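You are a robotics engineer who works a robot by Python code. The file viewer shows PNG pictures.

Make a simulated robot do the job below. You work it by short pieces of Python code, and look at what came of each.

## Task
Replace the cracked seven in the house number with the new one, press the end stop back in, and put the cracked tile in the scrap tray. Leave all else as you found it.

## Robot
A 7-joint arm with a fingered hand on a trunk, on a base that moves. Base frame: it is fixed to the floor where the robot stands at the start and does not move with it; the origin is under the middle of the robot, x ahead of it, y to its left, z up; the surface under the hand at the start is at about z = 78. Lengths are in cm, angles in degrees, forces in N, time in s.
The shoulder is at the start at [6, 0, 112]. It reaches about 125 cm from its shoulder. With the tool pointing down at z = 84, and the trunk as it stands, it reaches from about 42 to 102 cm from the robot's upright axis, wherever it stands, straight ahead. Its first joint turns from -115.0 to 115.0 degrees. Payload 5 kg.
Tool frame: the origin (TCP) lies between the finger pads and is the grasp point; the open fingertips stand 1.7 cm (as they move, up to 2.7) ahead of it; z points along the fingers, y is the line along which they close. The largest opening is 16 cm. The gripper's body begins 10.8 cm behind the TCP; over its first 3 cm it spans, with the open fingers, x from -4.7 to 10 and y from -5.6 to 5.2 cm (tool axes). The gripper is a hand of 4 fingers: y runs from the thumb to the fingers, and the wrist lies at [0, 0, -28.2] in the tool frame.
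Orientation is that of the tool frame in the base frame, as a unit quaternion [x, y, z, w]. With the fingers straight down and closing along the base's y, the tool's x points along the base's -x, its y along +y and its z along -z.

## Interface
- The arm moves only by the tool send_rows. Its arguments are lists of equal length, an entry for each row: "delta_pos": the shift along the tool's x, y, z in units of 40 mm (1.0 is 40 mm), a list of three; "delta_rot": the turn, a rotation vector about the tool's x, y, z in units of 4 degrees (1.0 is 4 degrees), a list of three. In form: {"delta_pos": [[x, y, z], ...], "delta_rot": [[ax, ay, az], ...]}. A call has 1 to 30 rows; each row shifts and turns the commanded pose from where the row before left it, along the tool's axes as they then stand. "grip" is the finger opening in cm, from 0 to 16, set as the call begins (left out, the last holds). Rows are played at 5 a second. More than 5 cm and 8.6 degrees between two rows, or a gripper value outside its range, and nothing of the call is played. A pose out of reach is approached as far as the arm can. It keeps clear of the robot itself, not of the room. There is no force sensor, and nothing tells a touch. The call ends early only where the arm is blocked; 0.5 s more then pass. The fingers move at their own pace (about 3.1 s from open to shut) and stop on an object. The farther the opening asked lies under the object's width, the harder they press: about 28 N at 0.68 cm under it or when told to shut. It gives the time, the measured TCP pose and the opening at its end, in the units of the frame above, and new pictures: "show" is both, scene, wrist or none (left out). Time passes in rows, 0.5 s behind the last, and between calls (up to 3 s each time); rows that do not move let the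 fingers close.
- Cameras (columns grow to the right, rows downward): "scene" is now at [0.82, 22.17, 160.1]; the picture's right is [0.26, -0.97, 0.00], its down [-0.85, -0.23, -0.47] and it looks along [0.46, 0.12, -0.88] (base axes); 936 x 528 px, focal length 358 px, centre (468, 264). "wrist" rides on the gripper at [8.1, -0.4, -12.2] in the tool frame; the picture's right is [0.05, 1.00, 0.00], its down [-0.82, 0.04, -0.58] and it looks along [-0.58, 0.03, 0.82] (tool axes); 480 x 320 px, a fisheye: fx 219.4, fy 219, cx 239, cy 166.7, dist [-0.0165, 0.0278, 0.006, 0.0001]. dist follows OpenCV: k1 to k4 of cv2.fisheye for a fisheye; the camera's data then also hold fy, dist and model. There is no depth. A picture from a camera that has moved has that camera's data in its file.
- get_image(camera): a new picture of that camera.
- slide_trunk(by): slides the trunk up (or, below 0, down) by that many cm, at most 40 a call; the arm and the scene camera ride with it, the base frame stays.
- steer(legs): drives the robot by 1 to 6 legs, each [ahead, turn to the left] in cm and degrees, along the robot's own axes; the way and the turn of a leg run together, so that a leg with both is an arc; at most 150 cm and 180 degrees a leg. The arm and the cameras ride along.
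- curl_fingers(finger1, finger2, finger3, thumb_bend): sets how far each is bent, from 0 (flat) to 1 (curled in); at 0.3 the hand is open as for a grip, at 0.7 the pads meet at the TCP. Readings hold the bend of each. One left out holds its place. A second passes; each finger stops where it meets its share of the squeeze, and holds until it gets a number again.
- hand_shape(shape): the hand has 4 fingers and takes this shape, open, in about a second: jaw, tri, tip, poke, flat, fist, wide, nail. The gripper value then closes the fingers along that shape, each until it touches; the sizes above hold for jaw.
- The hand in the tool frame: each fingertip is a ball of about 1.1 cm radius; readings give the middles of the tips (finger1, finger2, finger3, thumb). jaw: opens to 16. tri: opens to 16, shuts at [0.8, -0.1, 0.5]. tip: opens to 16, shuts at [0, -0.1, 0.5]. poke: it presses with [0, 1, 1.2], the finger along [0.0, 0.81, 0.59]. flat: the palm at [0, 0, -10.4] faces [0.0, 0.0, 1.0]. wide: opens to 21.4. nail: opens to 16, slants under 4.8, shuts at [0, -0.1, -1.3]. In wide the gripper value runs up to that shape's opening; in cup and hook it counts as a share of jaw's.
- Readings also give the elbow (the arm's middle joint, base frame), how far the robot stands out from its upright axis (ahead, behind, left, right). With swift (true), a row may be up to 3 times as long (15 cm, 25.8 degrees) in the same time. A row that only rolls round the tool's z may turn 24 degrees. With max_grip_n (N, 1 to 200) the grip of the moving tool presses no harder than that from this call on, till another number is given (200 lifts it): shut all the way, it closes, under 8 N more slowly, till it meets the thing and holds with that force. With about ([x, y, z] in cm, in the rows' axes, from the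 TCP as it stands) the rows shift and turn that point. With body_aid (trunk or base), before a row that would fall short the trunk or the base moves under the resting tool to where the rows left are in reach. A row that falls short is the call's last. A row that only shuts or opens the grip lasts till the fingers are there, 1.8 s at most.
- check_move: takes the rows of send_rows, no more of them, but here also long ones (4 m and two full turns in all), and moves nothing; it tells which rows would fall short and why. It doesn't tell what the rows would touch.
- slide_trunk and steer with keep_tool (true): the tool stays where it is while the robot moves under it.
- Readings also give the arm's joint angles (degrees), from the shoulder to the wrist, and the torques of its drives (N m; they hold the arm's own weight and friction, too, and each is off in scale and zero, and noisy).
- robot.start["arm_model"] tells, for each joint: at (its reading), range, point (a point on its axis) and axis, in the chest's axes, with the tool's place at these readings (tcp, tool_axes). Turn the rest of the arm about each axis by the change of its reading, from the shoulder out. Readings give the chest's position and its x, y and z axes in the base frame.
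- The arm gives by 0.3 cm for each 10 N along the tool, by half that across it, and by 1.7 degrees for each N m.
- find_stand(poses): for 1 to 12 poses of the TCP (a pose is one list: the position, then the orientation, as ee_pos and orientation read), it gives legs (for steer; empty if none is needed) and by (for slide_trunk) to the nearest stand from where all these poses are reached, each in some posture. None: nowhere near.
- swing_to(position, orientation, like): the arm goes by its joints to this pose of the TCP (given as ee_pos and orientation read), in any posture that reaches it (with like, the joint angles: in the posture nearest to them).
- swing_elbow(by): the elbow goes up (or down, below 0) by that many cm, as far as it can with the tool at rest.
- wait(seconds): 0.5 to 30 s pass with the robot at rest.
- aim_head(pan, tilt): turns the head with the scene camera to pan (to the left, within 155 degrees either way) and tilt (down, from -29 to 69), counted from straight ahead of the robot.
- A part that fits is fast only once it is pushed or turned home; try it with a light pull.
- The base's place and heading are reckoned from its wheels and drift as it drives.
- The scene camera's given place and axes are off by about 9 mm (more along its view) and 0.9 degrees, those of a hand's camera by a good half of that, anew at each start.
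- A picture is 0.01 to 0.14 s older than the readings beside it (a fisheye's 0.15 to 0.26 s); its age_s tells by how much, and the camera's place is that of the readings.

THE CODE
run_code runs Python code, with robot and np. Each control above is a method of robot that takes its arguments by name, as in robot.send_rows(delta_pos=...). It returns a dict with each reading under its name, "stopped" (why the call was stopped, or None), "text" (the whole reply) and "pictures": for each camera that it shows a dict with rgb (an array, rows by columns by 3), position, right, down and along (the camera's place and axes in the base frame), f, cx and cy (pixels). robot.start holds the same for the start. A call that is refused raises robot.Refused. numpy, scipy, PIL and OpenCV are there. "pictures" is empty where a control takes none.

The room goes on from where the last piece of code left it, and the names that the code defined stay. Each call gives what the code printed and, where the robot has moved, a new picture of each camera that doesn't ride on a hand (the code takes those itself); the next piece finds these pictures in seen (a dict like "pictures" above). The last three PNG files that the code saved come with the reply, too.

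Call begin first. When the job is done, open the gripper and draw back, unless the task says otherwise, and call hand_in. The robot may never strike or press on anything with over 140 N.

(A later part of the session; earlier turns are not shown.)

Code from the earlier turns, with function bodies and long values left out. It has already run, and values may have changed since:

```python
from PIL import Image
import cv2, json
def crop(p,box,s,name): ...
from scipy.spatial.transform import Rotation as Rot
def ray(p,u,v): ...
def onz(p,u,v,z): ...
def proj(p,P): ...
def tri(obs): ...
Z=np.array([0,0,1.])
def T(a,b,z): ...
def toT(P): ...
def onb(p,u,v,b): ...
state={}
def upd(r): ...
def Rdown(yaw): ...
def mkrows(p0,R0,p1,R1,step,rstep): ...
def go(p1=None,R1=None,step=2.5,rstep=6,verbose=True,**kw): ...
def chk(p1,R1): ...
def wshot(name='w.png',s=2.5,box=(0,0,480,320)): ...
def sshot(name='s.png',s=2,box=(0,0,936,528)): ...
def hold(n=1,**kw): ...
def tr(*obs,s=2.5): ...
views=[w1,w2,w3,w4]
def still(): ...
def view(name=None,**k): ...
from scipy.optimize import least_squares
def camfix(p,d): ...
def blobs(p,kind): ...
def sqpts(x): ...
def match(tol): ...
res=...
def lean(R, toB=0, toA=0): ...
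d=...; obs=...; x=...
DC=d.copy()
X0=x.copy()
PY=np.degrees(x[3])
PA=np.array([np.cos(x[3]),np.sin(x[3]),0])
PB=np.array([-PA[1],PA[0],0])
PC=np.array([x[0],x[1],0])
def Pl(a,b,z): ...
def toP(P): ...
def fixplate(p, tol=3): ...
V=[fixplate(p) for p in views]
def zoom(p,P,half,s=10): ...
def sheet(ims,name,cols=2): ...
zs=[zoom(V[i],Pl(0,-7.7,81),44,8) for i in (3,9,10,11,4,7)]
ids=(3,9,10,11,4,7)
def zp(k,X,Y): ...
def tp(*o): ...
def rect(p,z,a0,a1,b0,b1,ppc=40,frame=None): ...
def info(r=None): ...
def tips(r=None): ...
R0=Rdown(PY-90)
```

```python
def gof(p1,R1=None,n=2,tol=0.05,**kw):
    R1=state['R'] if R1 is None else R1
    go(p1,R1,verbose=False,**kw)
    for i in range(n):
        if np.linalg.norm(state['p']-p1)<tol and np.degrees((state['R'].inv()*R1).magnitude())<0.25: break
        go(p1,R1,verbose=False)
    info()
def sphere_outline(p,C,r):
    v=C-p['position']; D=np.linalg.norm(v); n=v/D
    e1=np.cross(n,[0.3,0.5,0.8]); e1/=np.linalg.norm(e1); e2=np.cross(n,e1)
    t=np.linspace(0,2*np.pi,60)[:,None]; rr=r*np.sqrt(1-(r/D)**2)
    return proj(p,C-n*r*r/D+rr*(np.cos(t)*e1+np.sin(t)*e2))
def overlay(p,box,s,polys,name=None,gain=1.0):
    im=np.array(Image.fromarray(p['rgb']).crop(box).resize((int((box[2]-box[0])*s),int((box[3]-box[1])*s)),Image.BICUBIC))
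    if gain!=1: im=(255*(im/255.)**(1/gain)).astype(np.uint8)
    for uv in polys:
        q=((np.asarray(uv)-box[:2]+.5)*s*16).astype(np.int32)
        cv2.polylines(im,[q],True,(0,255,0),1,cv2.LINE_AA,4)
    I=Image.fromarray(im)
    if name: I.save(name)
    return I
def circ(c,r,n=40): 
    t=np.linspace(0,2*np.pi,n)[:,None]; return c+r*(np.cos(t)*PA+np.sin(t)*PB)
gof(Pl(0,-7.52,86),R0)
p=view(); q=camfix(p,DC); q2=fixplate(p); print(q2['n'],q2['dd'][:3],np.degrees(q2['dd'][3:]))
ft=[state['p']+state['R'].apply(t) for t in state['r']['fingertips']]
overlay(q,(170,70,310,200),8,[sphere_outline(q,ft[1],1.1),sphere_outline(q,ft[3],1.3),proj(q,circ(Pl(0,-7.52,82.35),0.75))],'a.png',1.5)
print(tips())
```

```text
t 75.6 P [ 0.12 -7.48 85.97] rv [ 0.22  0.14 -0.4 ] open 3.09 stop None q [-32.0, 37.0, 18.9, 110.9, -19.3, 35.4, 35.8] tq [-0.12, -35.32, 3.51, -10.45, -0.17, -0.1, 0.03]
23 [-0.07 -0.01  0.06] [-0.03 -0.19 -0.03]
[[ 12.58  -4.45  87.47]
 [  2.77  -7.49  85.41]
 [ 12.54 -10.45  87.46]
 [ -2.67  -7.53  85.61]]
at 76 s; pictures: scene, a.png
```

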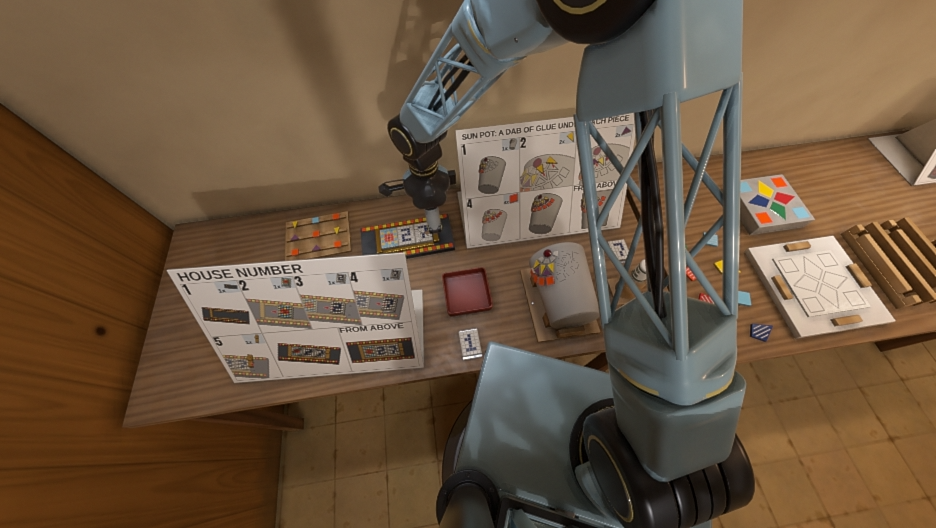

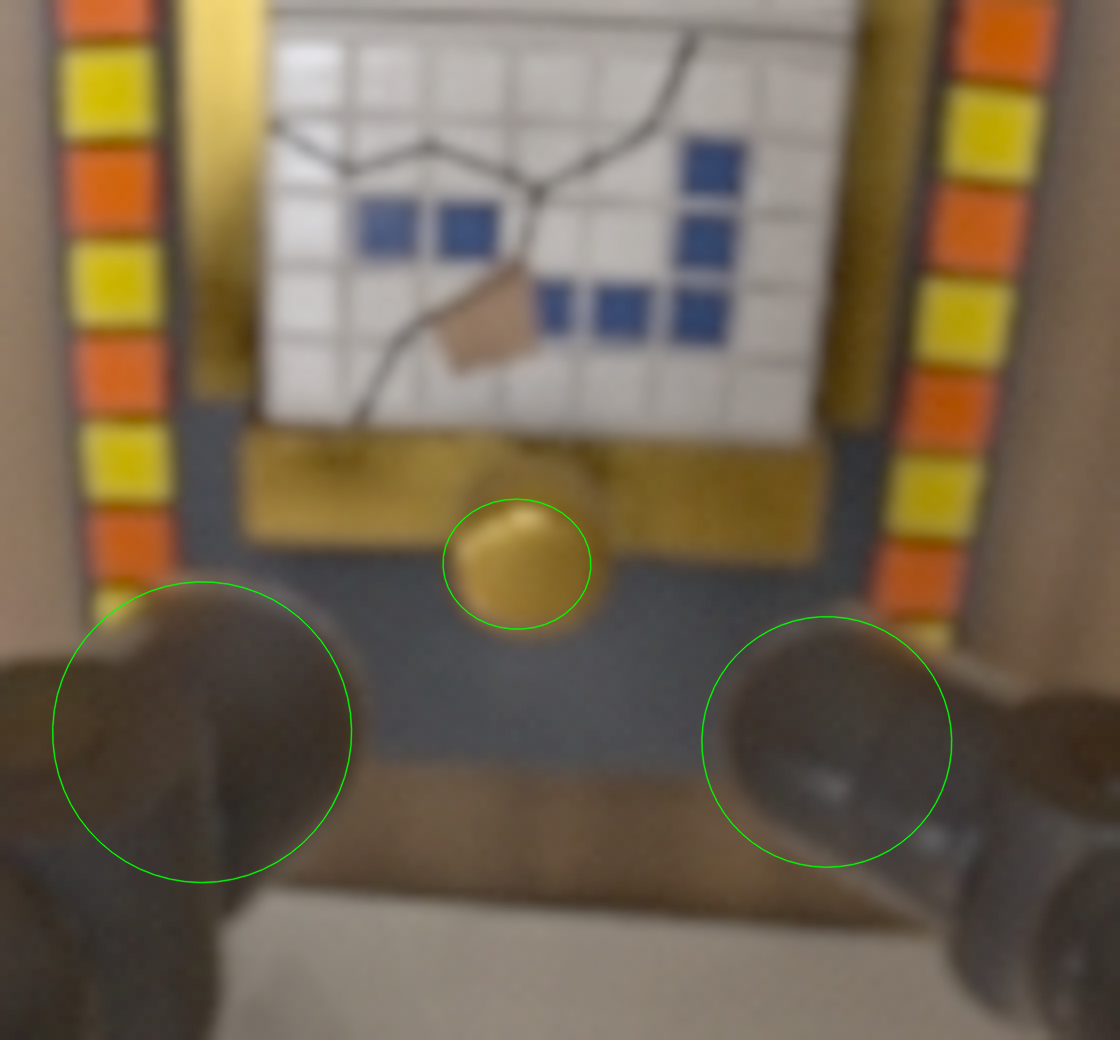

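```python
def rel(da=0,db=0,dz=0,n=None,step=0.5,rot=None,about=None,verbose=True,**kw):
    v=da*PA+db*PB+dz*Z
    n=n or int(max(1,np.ceil(np.linalg.norm(v)/step)))
    R=state['R']; dp=[];dr=[]
    rv=np.zeros(3) if rot is None else np.radians(rot[0]*PA+rot[1]*PB+rot[2]*Z)
    rt=R.inv().apply(rv)
    for i in range(n):
        Ri=R*Rot.from_rotvec(rt*i/n)
        dp.append((Ri.inv().apply(v/n)/4).tolist()); dr.append((np.degrees(rt/n)/4).tolist())
    if about is not None: kw['about']=list(map(float,about))
    r=upd(robot.send_rows(delta_pos=dp,delta_rot=dr,**kw))
    if verbose: info()
    return r
rel(-0.12,-0.03,-2.8)
for i in range(8):
    rel(0,0,-0.1)
    if state['p'][2]<82.42: break
p=view(); overlay(p,(170,70,310,200),8,[],'a.png',1.5)
```

```text
t 77.7 P [-0.02 -7.6  83.05] rv [ 0.37  0.17 -0.4 ] open 3.09 stop None q [-32.3, 39.5, 18.3, 111.2, -21.3, 32.8, 37.4] tq [-0.47, -36.39, 3.49, -9.84, -0.23, -0.14, 0.03]
t 78.0 P [-0.02 -7.6  83.08] rv [ 0.22  0.14 -0.4 ] open 3.09 stop None q [-32.4, 39.5, 18.3, 111.2, -21.3, 32.7, 37.4] tq [-0.07, -36.31, 3.81, -9.51, -0.1, -0.15, 0.0]
t 78.5 P [ 0.   -7.64 82.78] rv [ 0.37  0.17 -0.4 ] open 3.09 stop None q [-32.4, 39.6, 18.3, 111.2, -21.4, 32.6, 37.5] tq [-0.22, -36.21, 3.59, -9.94, -0.13, -0.05, 0.0]
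t 79.0 P [ 0.06 -7.56 82.83] rv [ 0.37  0.17 -0.4 ] open 3.09 stop None q [-32.5, 39.8, 18.2, 111.2, -21.4, 32.5, 37.5] tq [-0.45, -36.18, 3.58, -9.97, -0.18, -0.1, 0.02]
t 79.5 P [-0.12 -7.61 82.75] rv [ 0.22  0.14 -0.4 ] open 3.09 stop None q [-32.5, 39.8, 18.1, 111.3, -21.5, 32.3, 37.6] tq [-0.29, -36.12, 3.77, -9.52, -0.16, -0.05, 0.0]
t 79.9 P [-0.11 -7.6  82.73] rv [ 0.37  0.17 -0.4 ] open 3.1 stop None q [-32.5, 39.8, 18.1, 111.3, -21.5, 32.3, 37.6] tq [-0.45, -33.82, 3.46, -9.35, -0.07, -0.16, -0.02]
t 80.3 P [-0.1  -7.6  82.72] rv [ 0.37  0.17 -0.4 ] open 3.12 stop None q [-32.5, 39.9, 18.1, 111.2, -21.4, 32.4, 37.5] tq [-0.91, -32.66, 3.36, -8.83, -0.06, -0.27, -0.04]
t 80.6 P [-0.1  -7.59 82.72] rv [ 0.37  0.17 -0.4 ] open 3.11 stop None q [-32.5, 39.9, 18.1, 111.2, -21.4, 32.5, 37.5] tq [-0.3, -33.15, 3.56, -8.55, -0.12, -0.28, 0.04]
t 80.9 P [-0.05 -7.59 82.73] rv [ 0.22  0.14 -0.4 ] open 3.03 stop None q [-32.6, 39.9, 18.0, 111.2, -21.5, 32.3, 37.6] tq [-1.04, -31.07, 3.28, -8.26, -0.11, -0.39, 0.02]
at 81 s; pictures: scene, a.png
```

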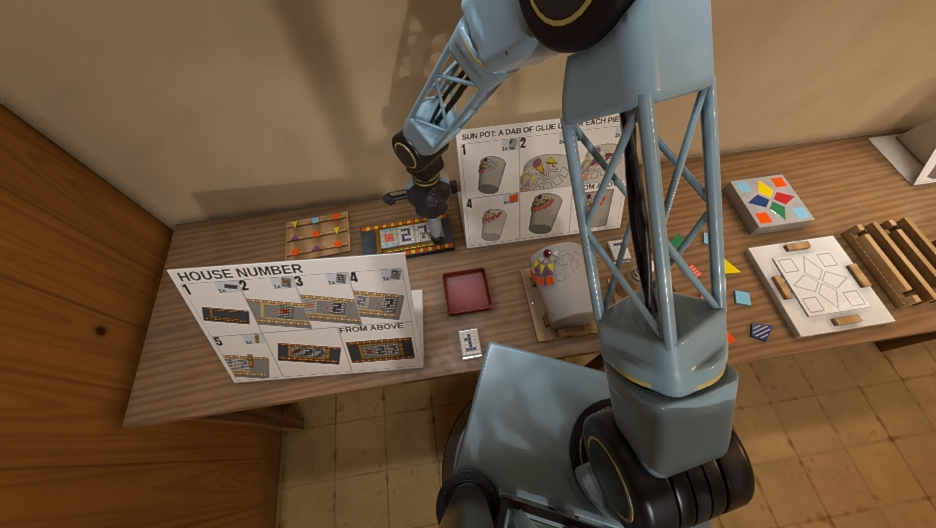

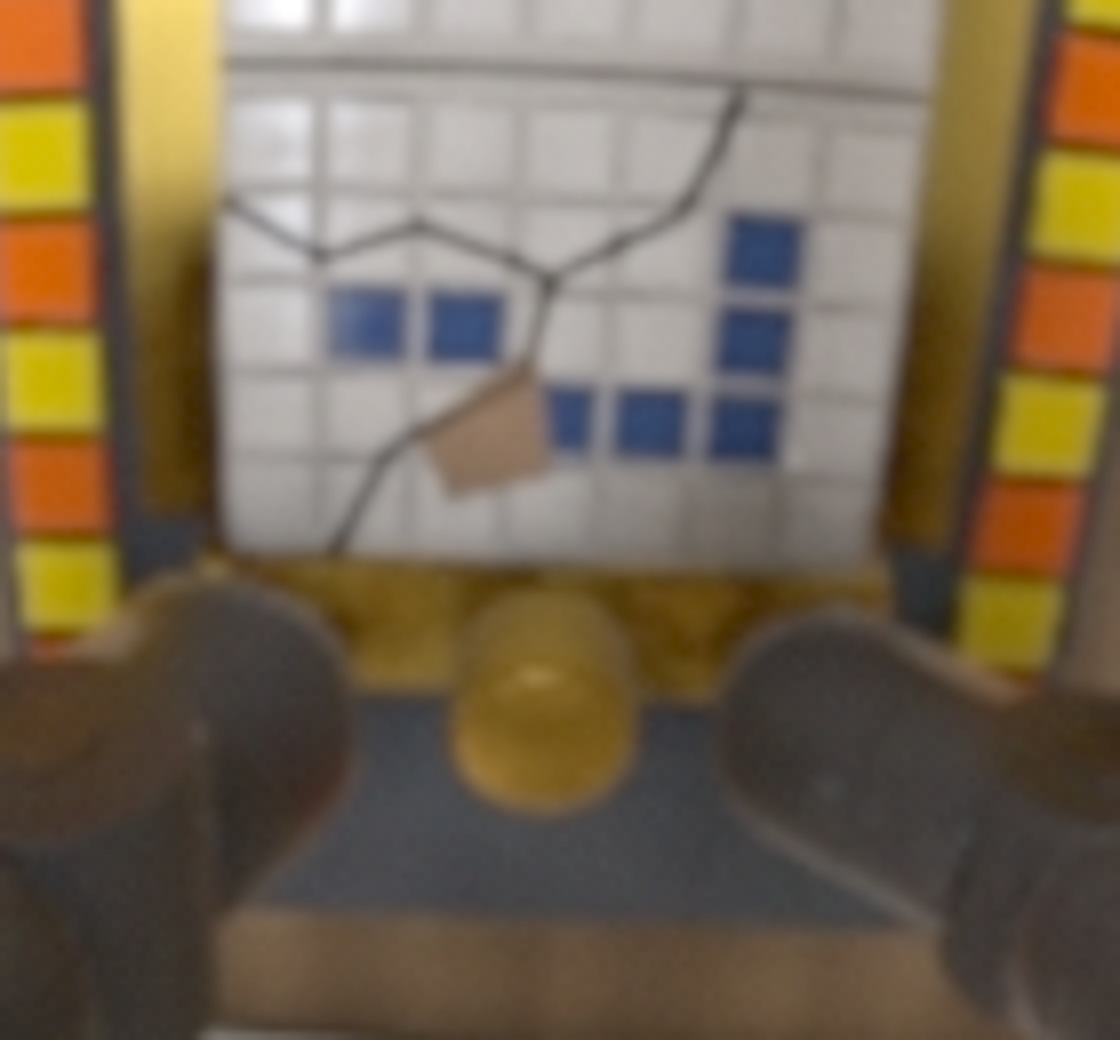

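```python
rel(0.03,0.05,0.42)
hold(grip=0,max_grip_n=20); r=hold(3); info(); print(r['fingertips'],r['bend'])
p=view(); overlay(p,(170,70,310,200),8,[],'a.png',1.5); pg0=p
```

```text
t 82.1 P [-0.02 -7.59 82.75] rv [ 0.22  0.14 -0.4 ] open 3.03 stop None q [-32.6, 39.9, 18.1, 111.1, -21.4, 32.6, 37.5] tq [-0.87, -36.0, 3.78, -9.17, -0.13, -0.07, 0.0]
t 84.7 P [-0.05 -7.55 82.73] rv [ 0.06  0.1  -0.4 ] open 1.18 stop None q [-32.7, 39.9, 18.0, 111.2, -21.5, 32.3, 37.7] tq [-0.61, -36.56, 4.25, -9.53, 0.0, 0.06, -0.04]
[[3.03, 9.46, 0.51], [-0.03, 1.39, 0.59], [-2.94, 9.45, 0.41], [0.03, -1.83, 0.25]] [0.27, 0.68, 0.27, 0.67]
at 85 s; pictures: scene, a.png
```

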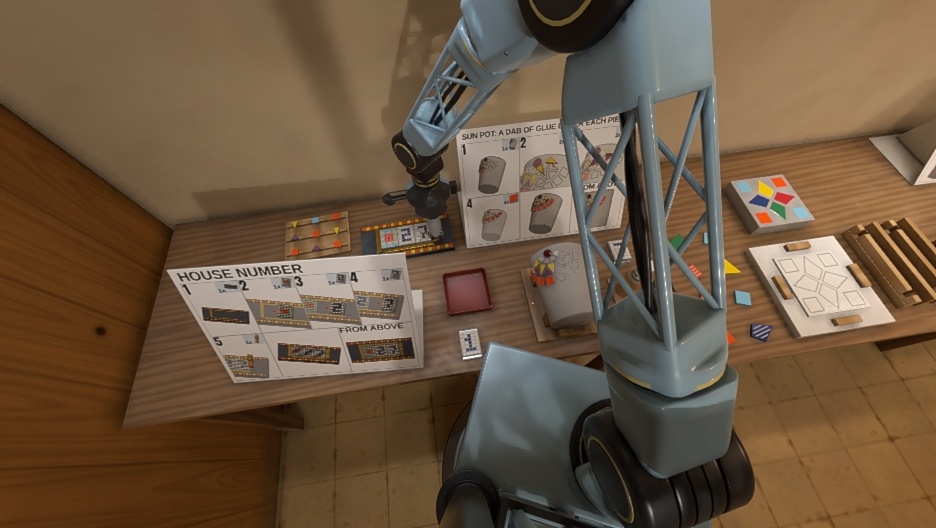

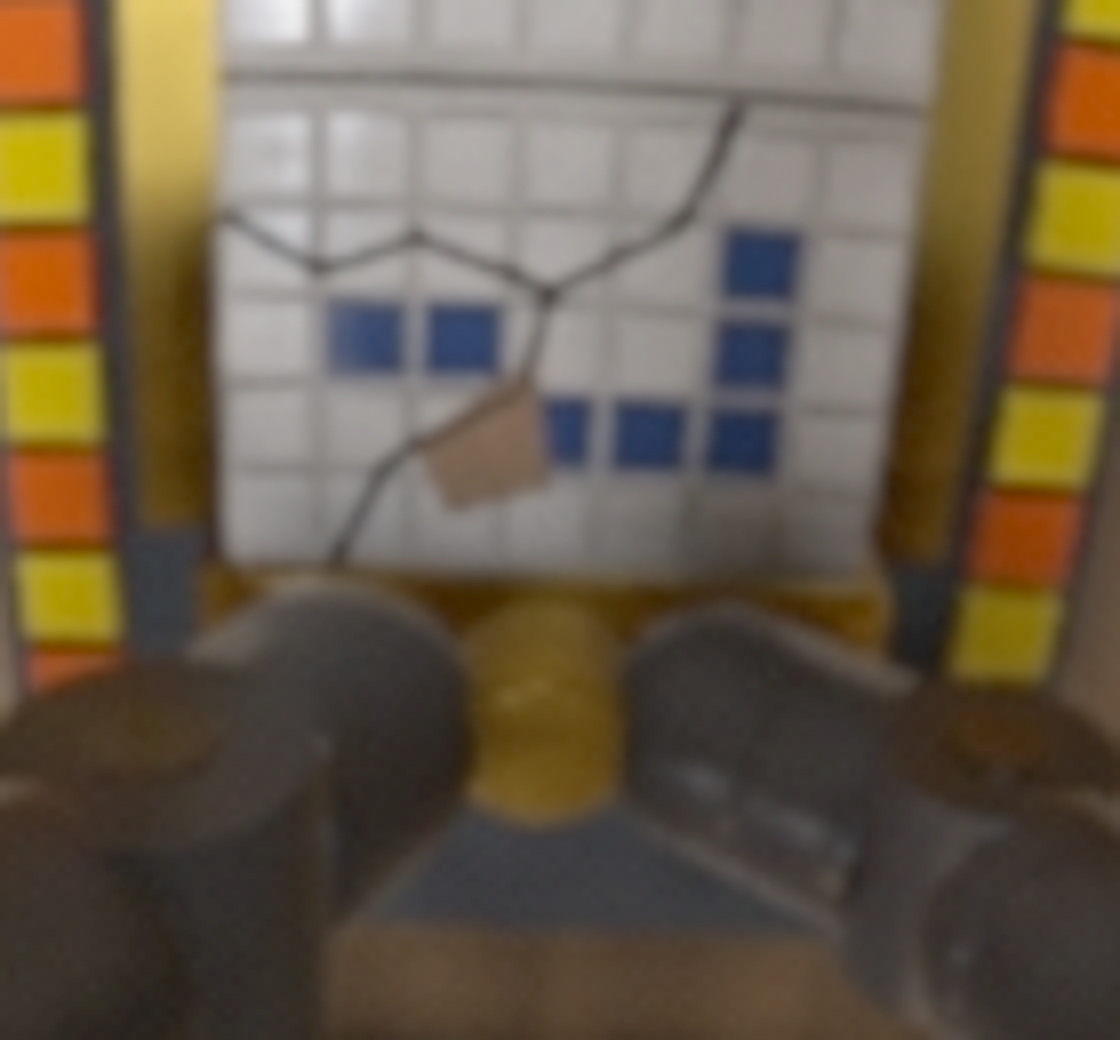

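```python
for i in range(6):
    rel(0,0,0.15)
p=view(); overlay(p,(170,70,310,200),8,[],'a.png',1.5)
q2=fixplate(p); print(q2['n'],q2['dd'][:3],np.degrees(q2['dd'][3:]))
```

```text
t 85.6 P [-0.04 -7.54 82.76] rv [ 0.06  0.1  -0.4 ] open 1.17 stop None q [-32.7, 39.8, 18.0, 111.2, -21.4, 32.4, 37.6] tq [-0.22, -37.78, 4.65, -10.96, -0.06, -0.01, -0.02]
t 86.1 P [ 0.07 -7.51 82.97] rv [ 0.06  0.1  -0.4 ] open 1.17 stop None q [-32.6, 39.6, 18.2, 111.1, -21.3, 32.6, 37.5] tq [0.32, -36.59, 4.03, -10.36, -0.05, 0.04, -0.03]
t 86.5 P [-0.14 -7.52 83.15] rv [ 0.16  0.04 -0.4 ] open 1.17 stop None q [-32.5, 39.5, 18.2, 111.2, -21.2, 32.7, 37.5] tq [-0.89, -35.73, 3.78, -9.44, -0.12, 0.01, 0.05]
t 87.0 P [ 0.06 -7.56 83.39] rv [ 0.16  0.04 -0.4 ] open 1.17 stop None q [-32.5, 39.3, 18.3, 111.2, -21.1, 32.9, 37.4] tq [0.33, -36.47, 4.01, -10.11, -0.09, 0.02, -0.02]
t 87.4 P [-0.01 -7.55 83.42] rv [ 0.16  0.04 -0.4 ] open 1.17 stop None q [-32.4, 39.2, 18.4, 111.1, -21.1, 33.1, 37.3] tq [-0.26, -36.19, 4.06, -10.42, -0.08, -0.08, -0.02]
t 87.8 P [ 0.05 -7.5  83.54] rv [ 0.16  0.04 -0.4 ] open 1.17 stop None q [-32.4, 39.1, 18.4, 111.1, -21.0, 33.2, 37.3] tq [0.21, -36.39, 3.99, -10.46, -0.07, 0.03, -0.06]
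22 [-0.01  0.01  0.04] [-0.11  0.03 -0.04]
at 88 s; pictures: scene, a.png
```

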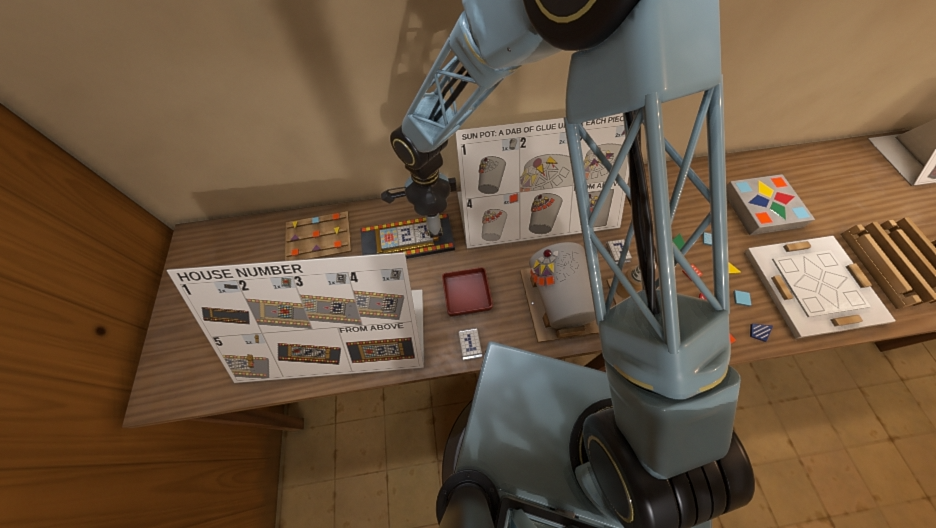

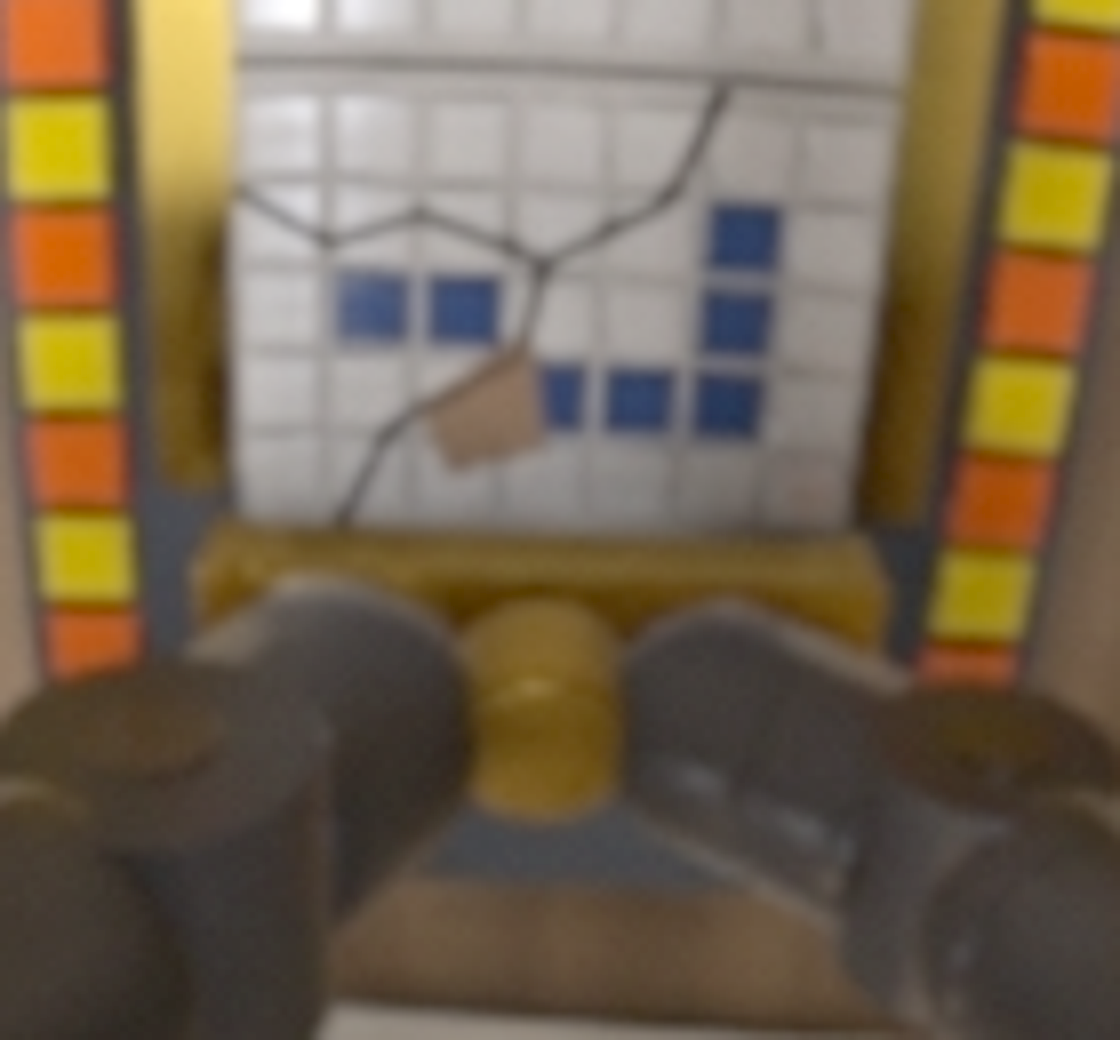

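```python
rel(0,0,1.5,step=0.25)
pa=view()
rel(0,0,3,step=0.6)
pb=view(); pg1=pb
sheet([overlay(pa,(170,70,310,200),5,[],None,1.6),overlay(pb,(170,70,310,200),5,[],None,1.6)],'a.png')
Q=fixplate(pb); rect(Q,79.7,-6,6,-14,2,60).save('b.png')
```

```text
t 89.9 P [-0.06 -7.56 85.09] rv [ 0.26 -0.02 -0.4 ] open 1.17 stop None q [-31.8, 37.7, 19.1, 111.2, -20.3, 34.5, 36.6] tq [-0.2, -35.87, 3.83, -10.47, -0.07, 0.0, 0.01]
t 91.9 P [-0.08 -7.59 88.16] rv [ 0.22  0.14 -0.24] open 1.17 stop None q [-30.8, 35.0, 20.3, 111.0, -18.8, 37.3, 35.5] tq [0.25, -34.8, 4.16, -11.23, -0.06, 0.02, -0.03]
at 92 s; pictures: scene, a.png, b.png
```

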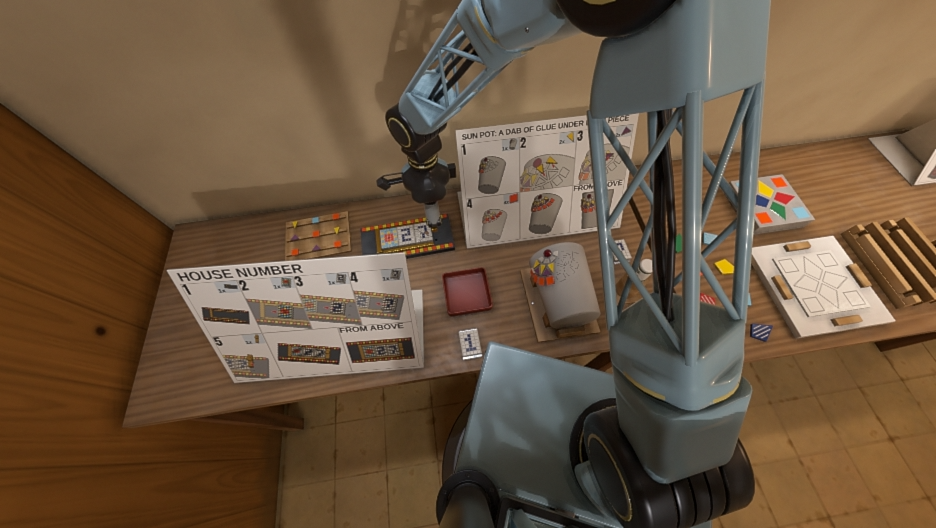

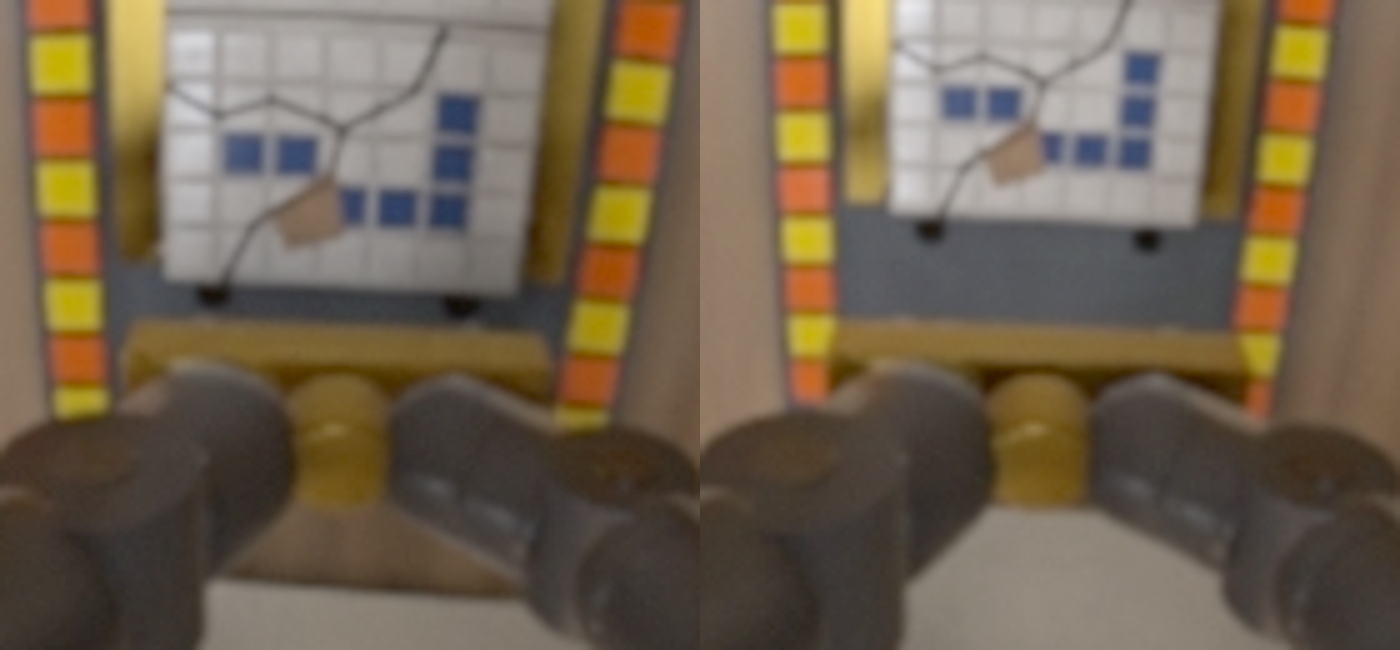

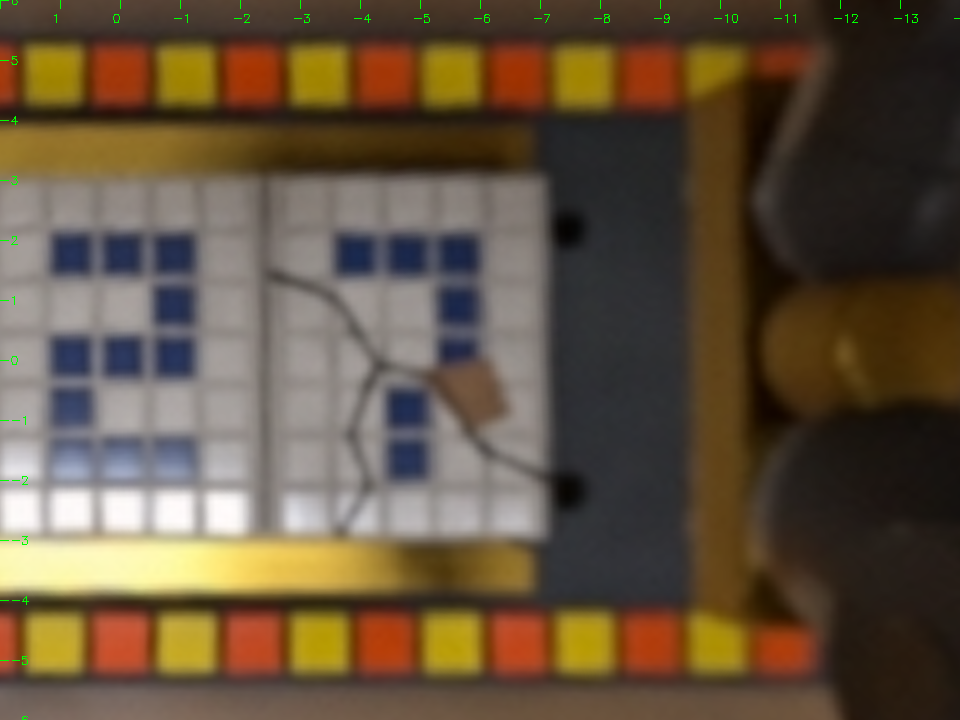

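```python
def touch(maxd,step=0.08,thr=1.8,verbose=True):
    # lower in small steps until shoulder/elbow torque rises
    hist=[]; moved=0
    while moved<maxd:
        r=rel(0,0,-step,verbose=False); moved+=step
        tq=r['joint torques']; f=tq[1]+tq[3]
        hist.append((moved,state['p'][2],f))
        if len(hist)>2:
            base=np.median([h[2] for h in hist[:-1]][:6])
            if f-base>thr: break
    if verbose: print(np.array(hist).T); info()
    return hist
rel(0,-1.3,0)
rel(0,0,84.2-state['p'][2])
h=touch(1.2)
p=view(); 
sheet([overlay(pg1,(170,70,310,200),5,[],None,1.6),overlay(p,(170,70,310,200),5,[],None,1.6)],'a.png')
rel(0,0,3)
```

```text
t 93.3 P [ 0.04 -8.78 88.15] rv [ 0.28  0.23 -0.24] open 1.19 stop None q [-29.6, 34.7, 20.3, 111.6, -18.8, 37.0, 34.3] tq [-0.45, -34.83, 3.96, -11.01, -0.13, -0.03, 0.03]
t 95.2 P [-0.06 -8.87 84.1 ] rv [ 0.32  0.08 -0.4 ] open 1.19 stop None q [-31.2, 38.2, 18.4, 111.8, -20.3, 33.4, 35.6] tq [-0.29, -36.21, 3.66, -9.92, -0.22, -0.1, 0.03]
[[  0.08   0.16   0.24   0.32   0.4    0.48   0.56   0.64   0.72]
 [ 84.06  84.11  84.06  83.69  83.76  83.66  83.66  83.63  83.62]
 [-45.18 -46.35 -46.28 -46.31 -45.68 -45.72 -45.56 -44.63 -41.89]]
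t 99.4 P [-0.04 -8.93 83.62] rv [ 0.12  0.2  -0.4 ] open 1.21 stop None q [-31.4, 38.7, 18.0, 111.9, -20.6, 32.7, 35.8] tq [-0.5, -32.52, 2.87, -9.37, -0.19, -0.21, 0.03]
t 101.5 P [ 0.13 -8.79 86.3 ] rv [ 0.16  0.04 -0.24] open 1.2 stop None q [-30.5, 36.2, 19.2, 111.6, -19.2, 35.4, 34.7] tq [-0.01, -35.6, 3.91, -10.71, -0.04, 0.04, -0.06]
at 101 s; pictures: scene, a.png
```

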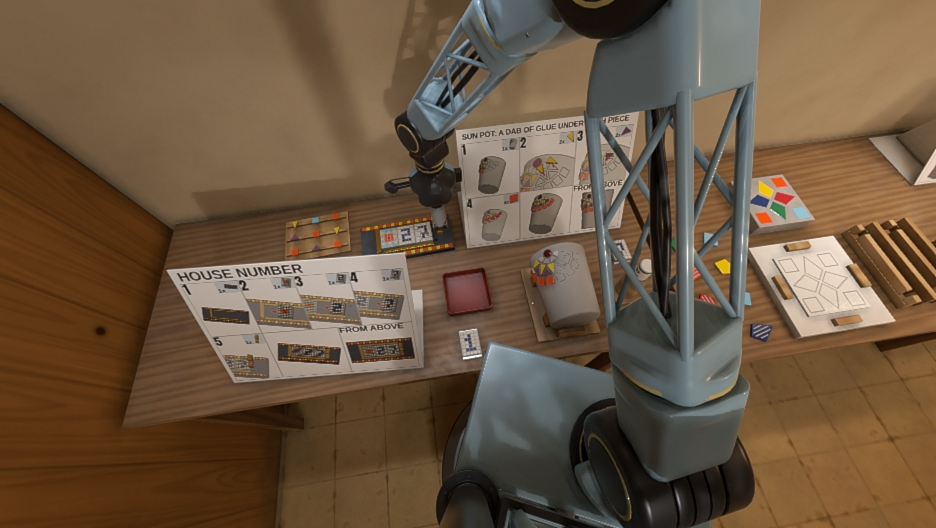

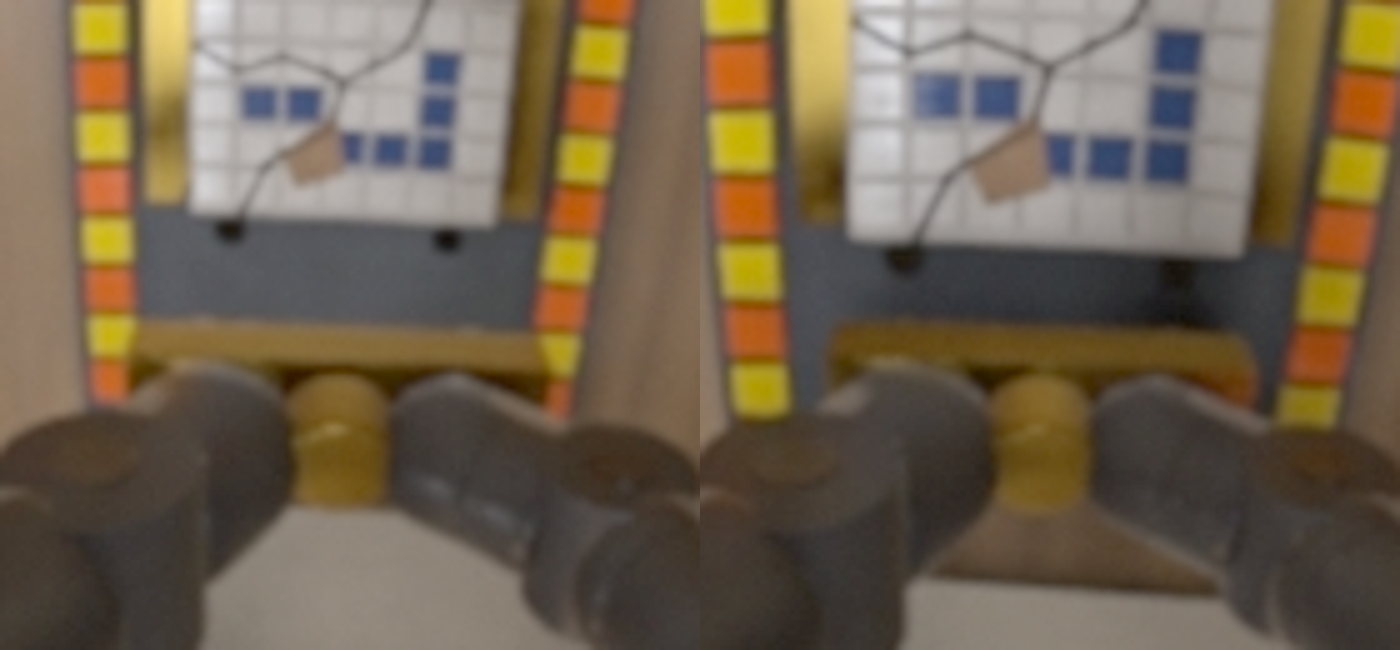

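```python
R180=Rdown(PY-180)
go(Pl(0,-6,91),R0)
go(Pl(-2,4,91),R0)
go(Pl(-5,4,91),R180,rstep=5)
gof(Pl(-7,4,87),R180)
p=view('a.png'); Q=fixplate(p); print(Q['n'],Q['dd'][:3],np.degrees(Q['dd'][3:]))
rect(Q,79.7,-10,2,-6,13,60).save('b.png')
```

```text
t 102.5 P [-0.38 -6.04 91.15] rv [0.22 0.14 0.17] open 1.2 stop None q [-31.2, 32.6, 21.7, 110.2, -17.8, 40.5, 36.5] tq [0.72, -34.07, 3.64, -12.32, -0.07, 0.02, -0.03]
t 104.0 P [-1.71  3.91 91.11] rv [-0.43 -0.27 -0.24] open 1.2 stop None q [-41.1, 35.1, 21.1, 105.6, -18.4, 42.5, 45.0] tq [-0.12, -36.03, 4.41, -12.12, -0.08, -0.11, -0.03]
t 108.2 P [-4.88  4.07 90.95] rv [ 0.39 -0.09 89.79] open 1.15 stop None q [-58.8, 31.5, -0.3, 109.6, 0.8, 39.1, 120.7] tq [-0.17, -34.5, -0.14, -12.19, -0.22, 0.14, -0.03]
t 110.1 P [-7.12  4.05 87.03] rv [-0.04  0.17 89.9 ] open 1.15 stop None q [-60.4, 33.5, -0.7, 113.1, 0.7, 33.4, 122.0] tq [-0.54, -34.98, -0.5, -10.55, -0.19, 0.01, 0.04]
29 [-0.   -0.07  0.08] [-0.03 -0.09 -0.02]
at 111 s; pictures: scene, a.png, b.png
```

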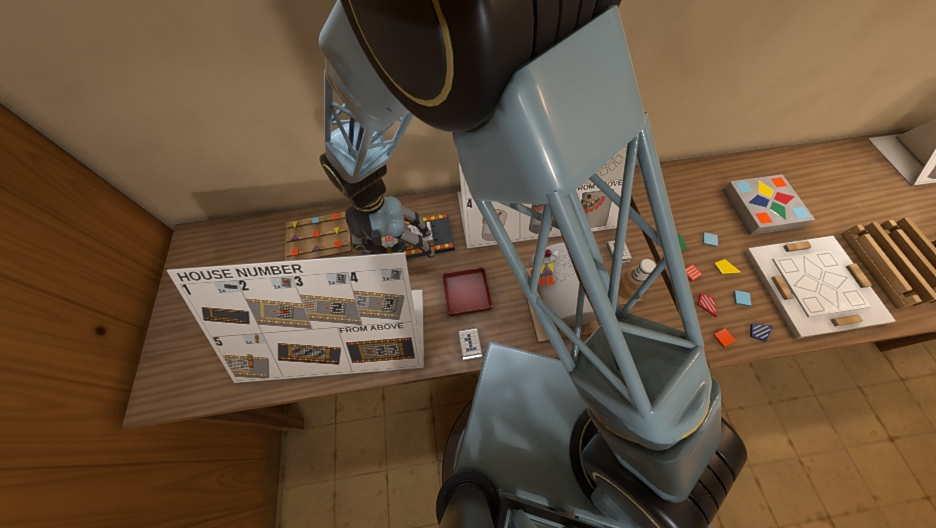

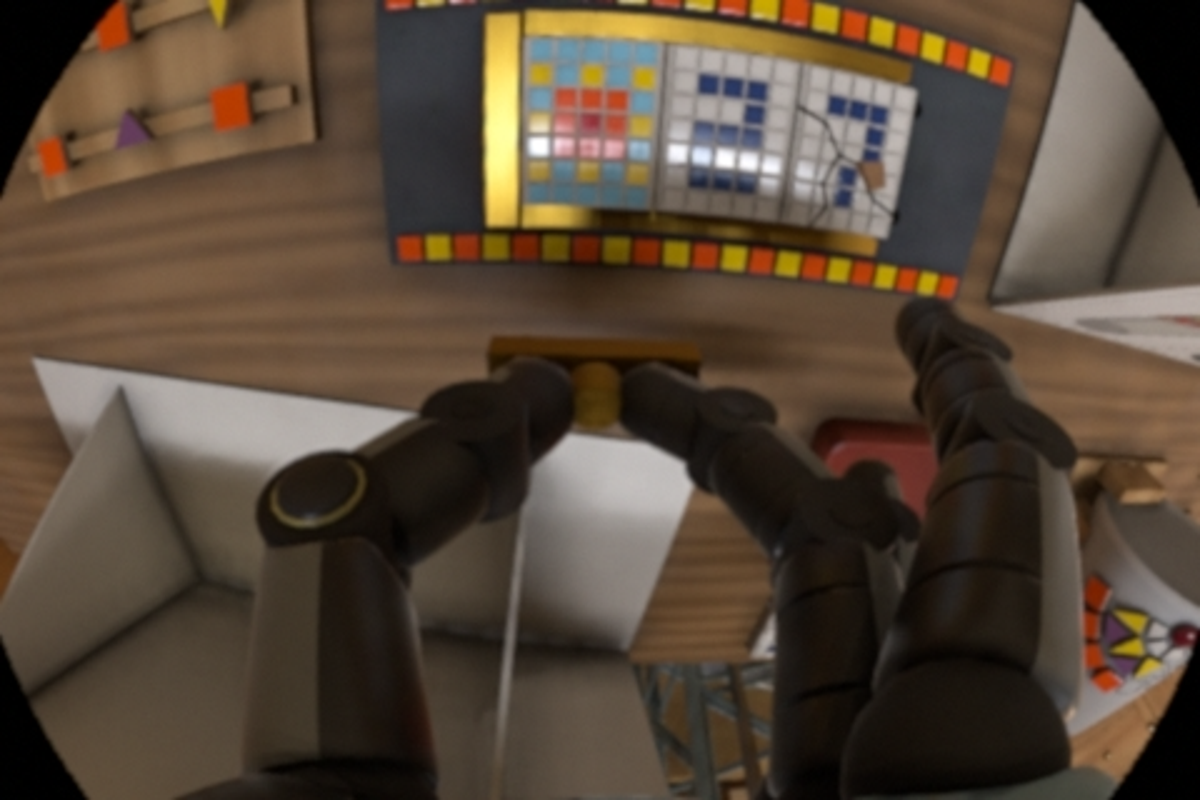

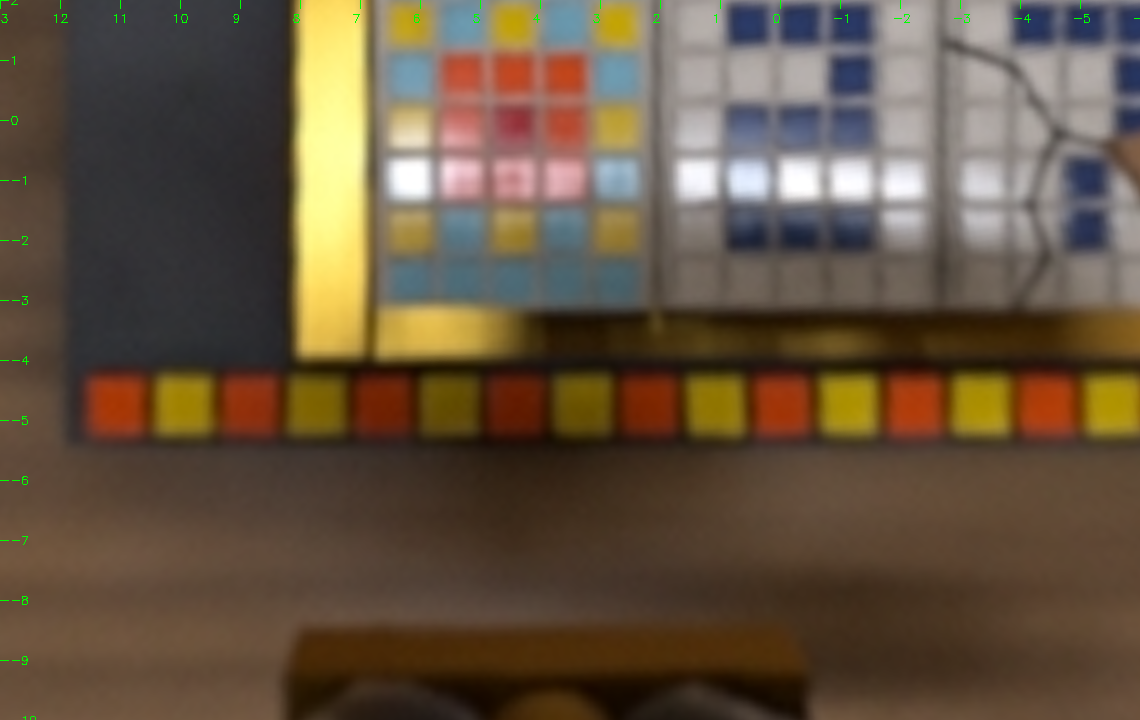

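```python
rel(0,0,-2.5)
print(state['r']['fingertips'])
r=upd(robot.curl_fingers(finger1=0.02,finger3=0.02)); info(); print(r['fingertips'],r['bend'],r['shape'])
p=view('a.png')
```

```text
t 112.0 P [-7.07  4.11 84.59] rv [ 0.   0.  89.9] open 1.15 stop None q [-60.5, 35.8, -0.8, 113.0, 0.9, 31.2, 121.9] tq [-0.34, -36.07, -0.45, -9.91, -0.18, -0.02, 0.02]
[[3.02, 9.44, 0.34], [-0.03, 1.39, 0.59], [-2.94, 9.45, 0.41], [-0.02, -1.68, 0.34]]
t 112.9 P [-7.05  4.15 84.56] rv [ 0.   0.  89.9] open 12.53 stop None q [-60.5, 35.8, -0.8, 113.0, 0.9, 31.2, 122.0] tq [-0.24, -35.69, -0.24, -10.18, -0.18, 0.08, 0.0]
[[3.02, 11.93, -1.07], [-0.03, 1.39, 0.59], [-2.96, 12.1, -1.14], [-0.02, -1.68, 0.34]] [0.07, 0.68, 0.05, 0.67] fingers
at 113 s; pictures: scene, a.png
```

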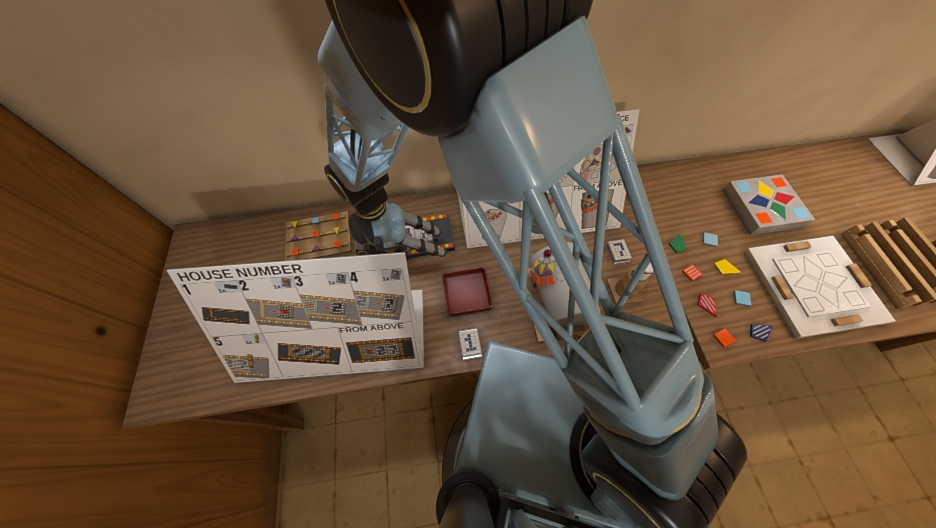

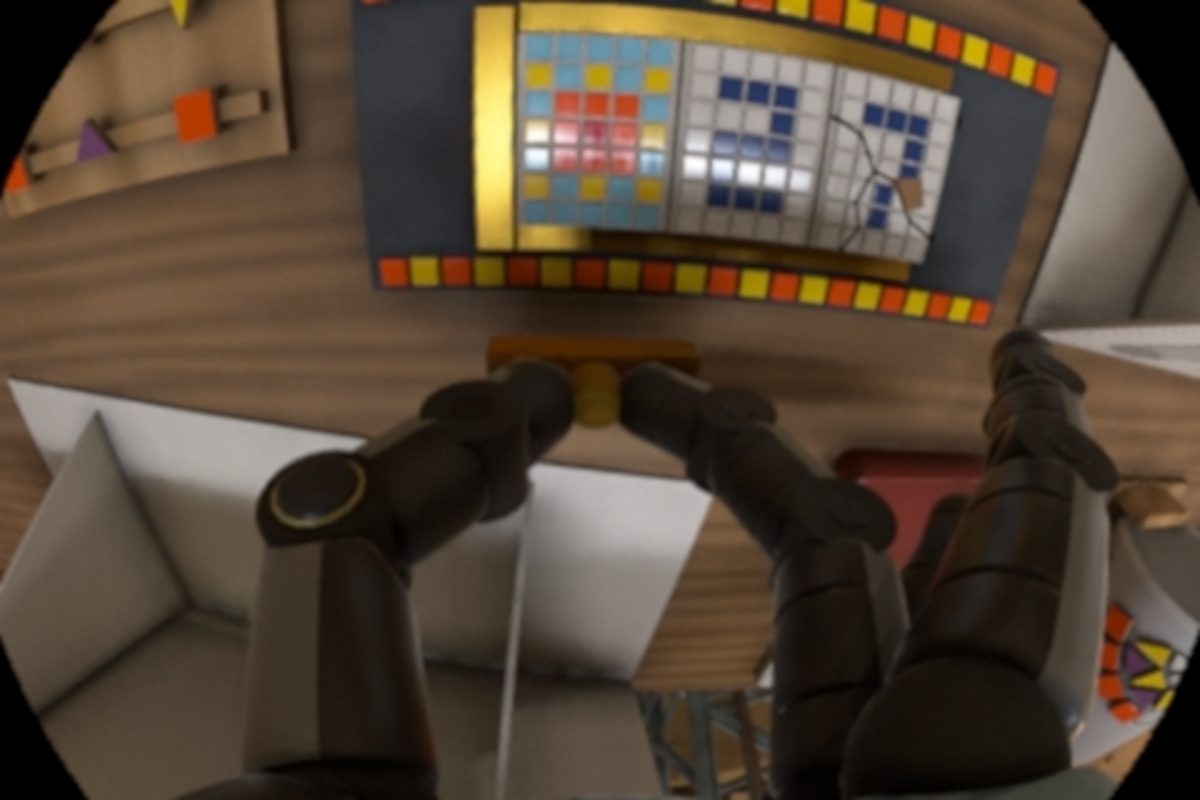

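```python
rel(0.3,0,-1.5)
h=touch(1.4,thr=1.6)
p=view(); Q=fixplate(p); print(Q['n'],Q['dd'][:3],np.degrees(Q['dd'][3:]))
overlay(p,(170,90,310,190),8,[],'a.png',1.6)
```

```text
t 114.6 P [-6.68  4.18 83.04] rv [ 0.   0.  89.9] open 12.73 stop None q [-60.3, 37.5, -0.8, 112.6, 1.0, 30.0, 121.7] tq [-0.02, -36.88, -0.22, -9.66, -0.15, 0.03, -0.01]
[[  0.08   0.16   0.24   0.32   0.4    0.48   0.56   0.64   0.72   0.8    0.88   0.96   1.04]
 [ 83.08  82.81  82.87  82.83  82.7   82.63  82.52  82.37  82.3   82.28  82.15  82.16  82.11]
 [-46.3  -46.49 -46.83 -46.3  -46.11 -45.99 -46.14 -46.43 -45.8  -45.04 -46.49 -45.36 -44.11]]
t 121.6 P [-6.77  4.16 82.11] rv [-0.11  0.07 89.9 ] open 12.73 stop None q [-60.5, 38.4, -1.0, 112.6, 1.1, 29.0, 121.7] tq [-0.49, -34.92, -0.54, -9.19, -0.23, 0.12, 0.03]
24 [ 0.06 -0.02  0.  ] [-0.13  0.06  0.14]
at 122 s; pictures: scene, a.png
```

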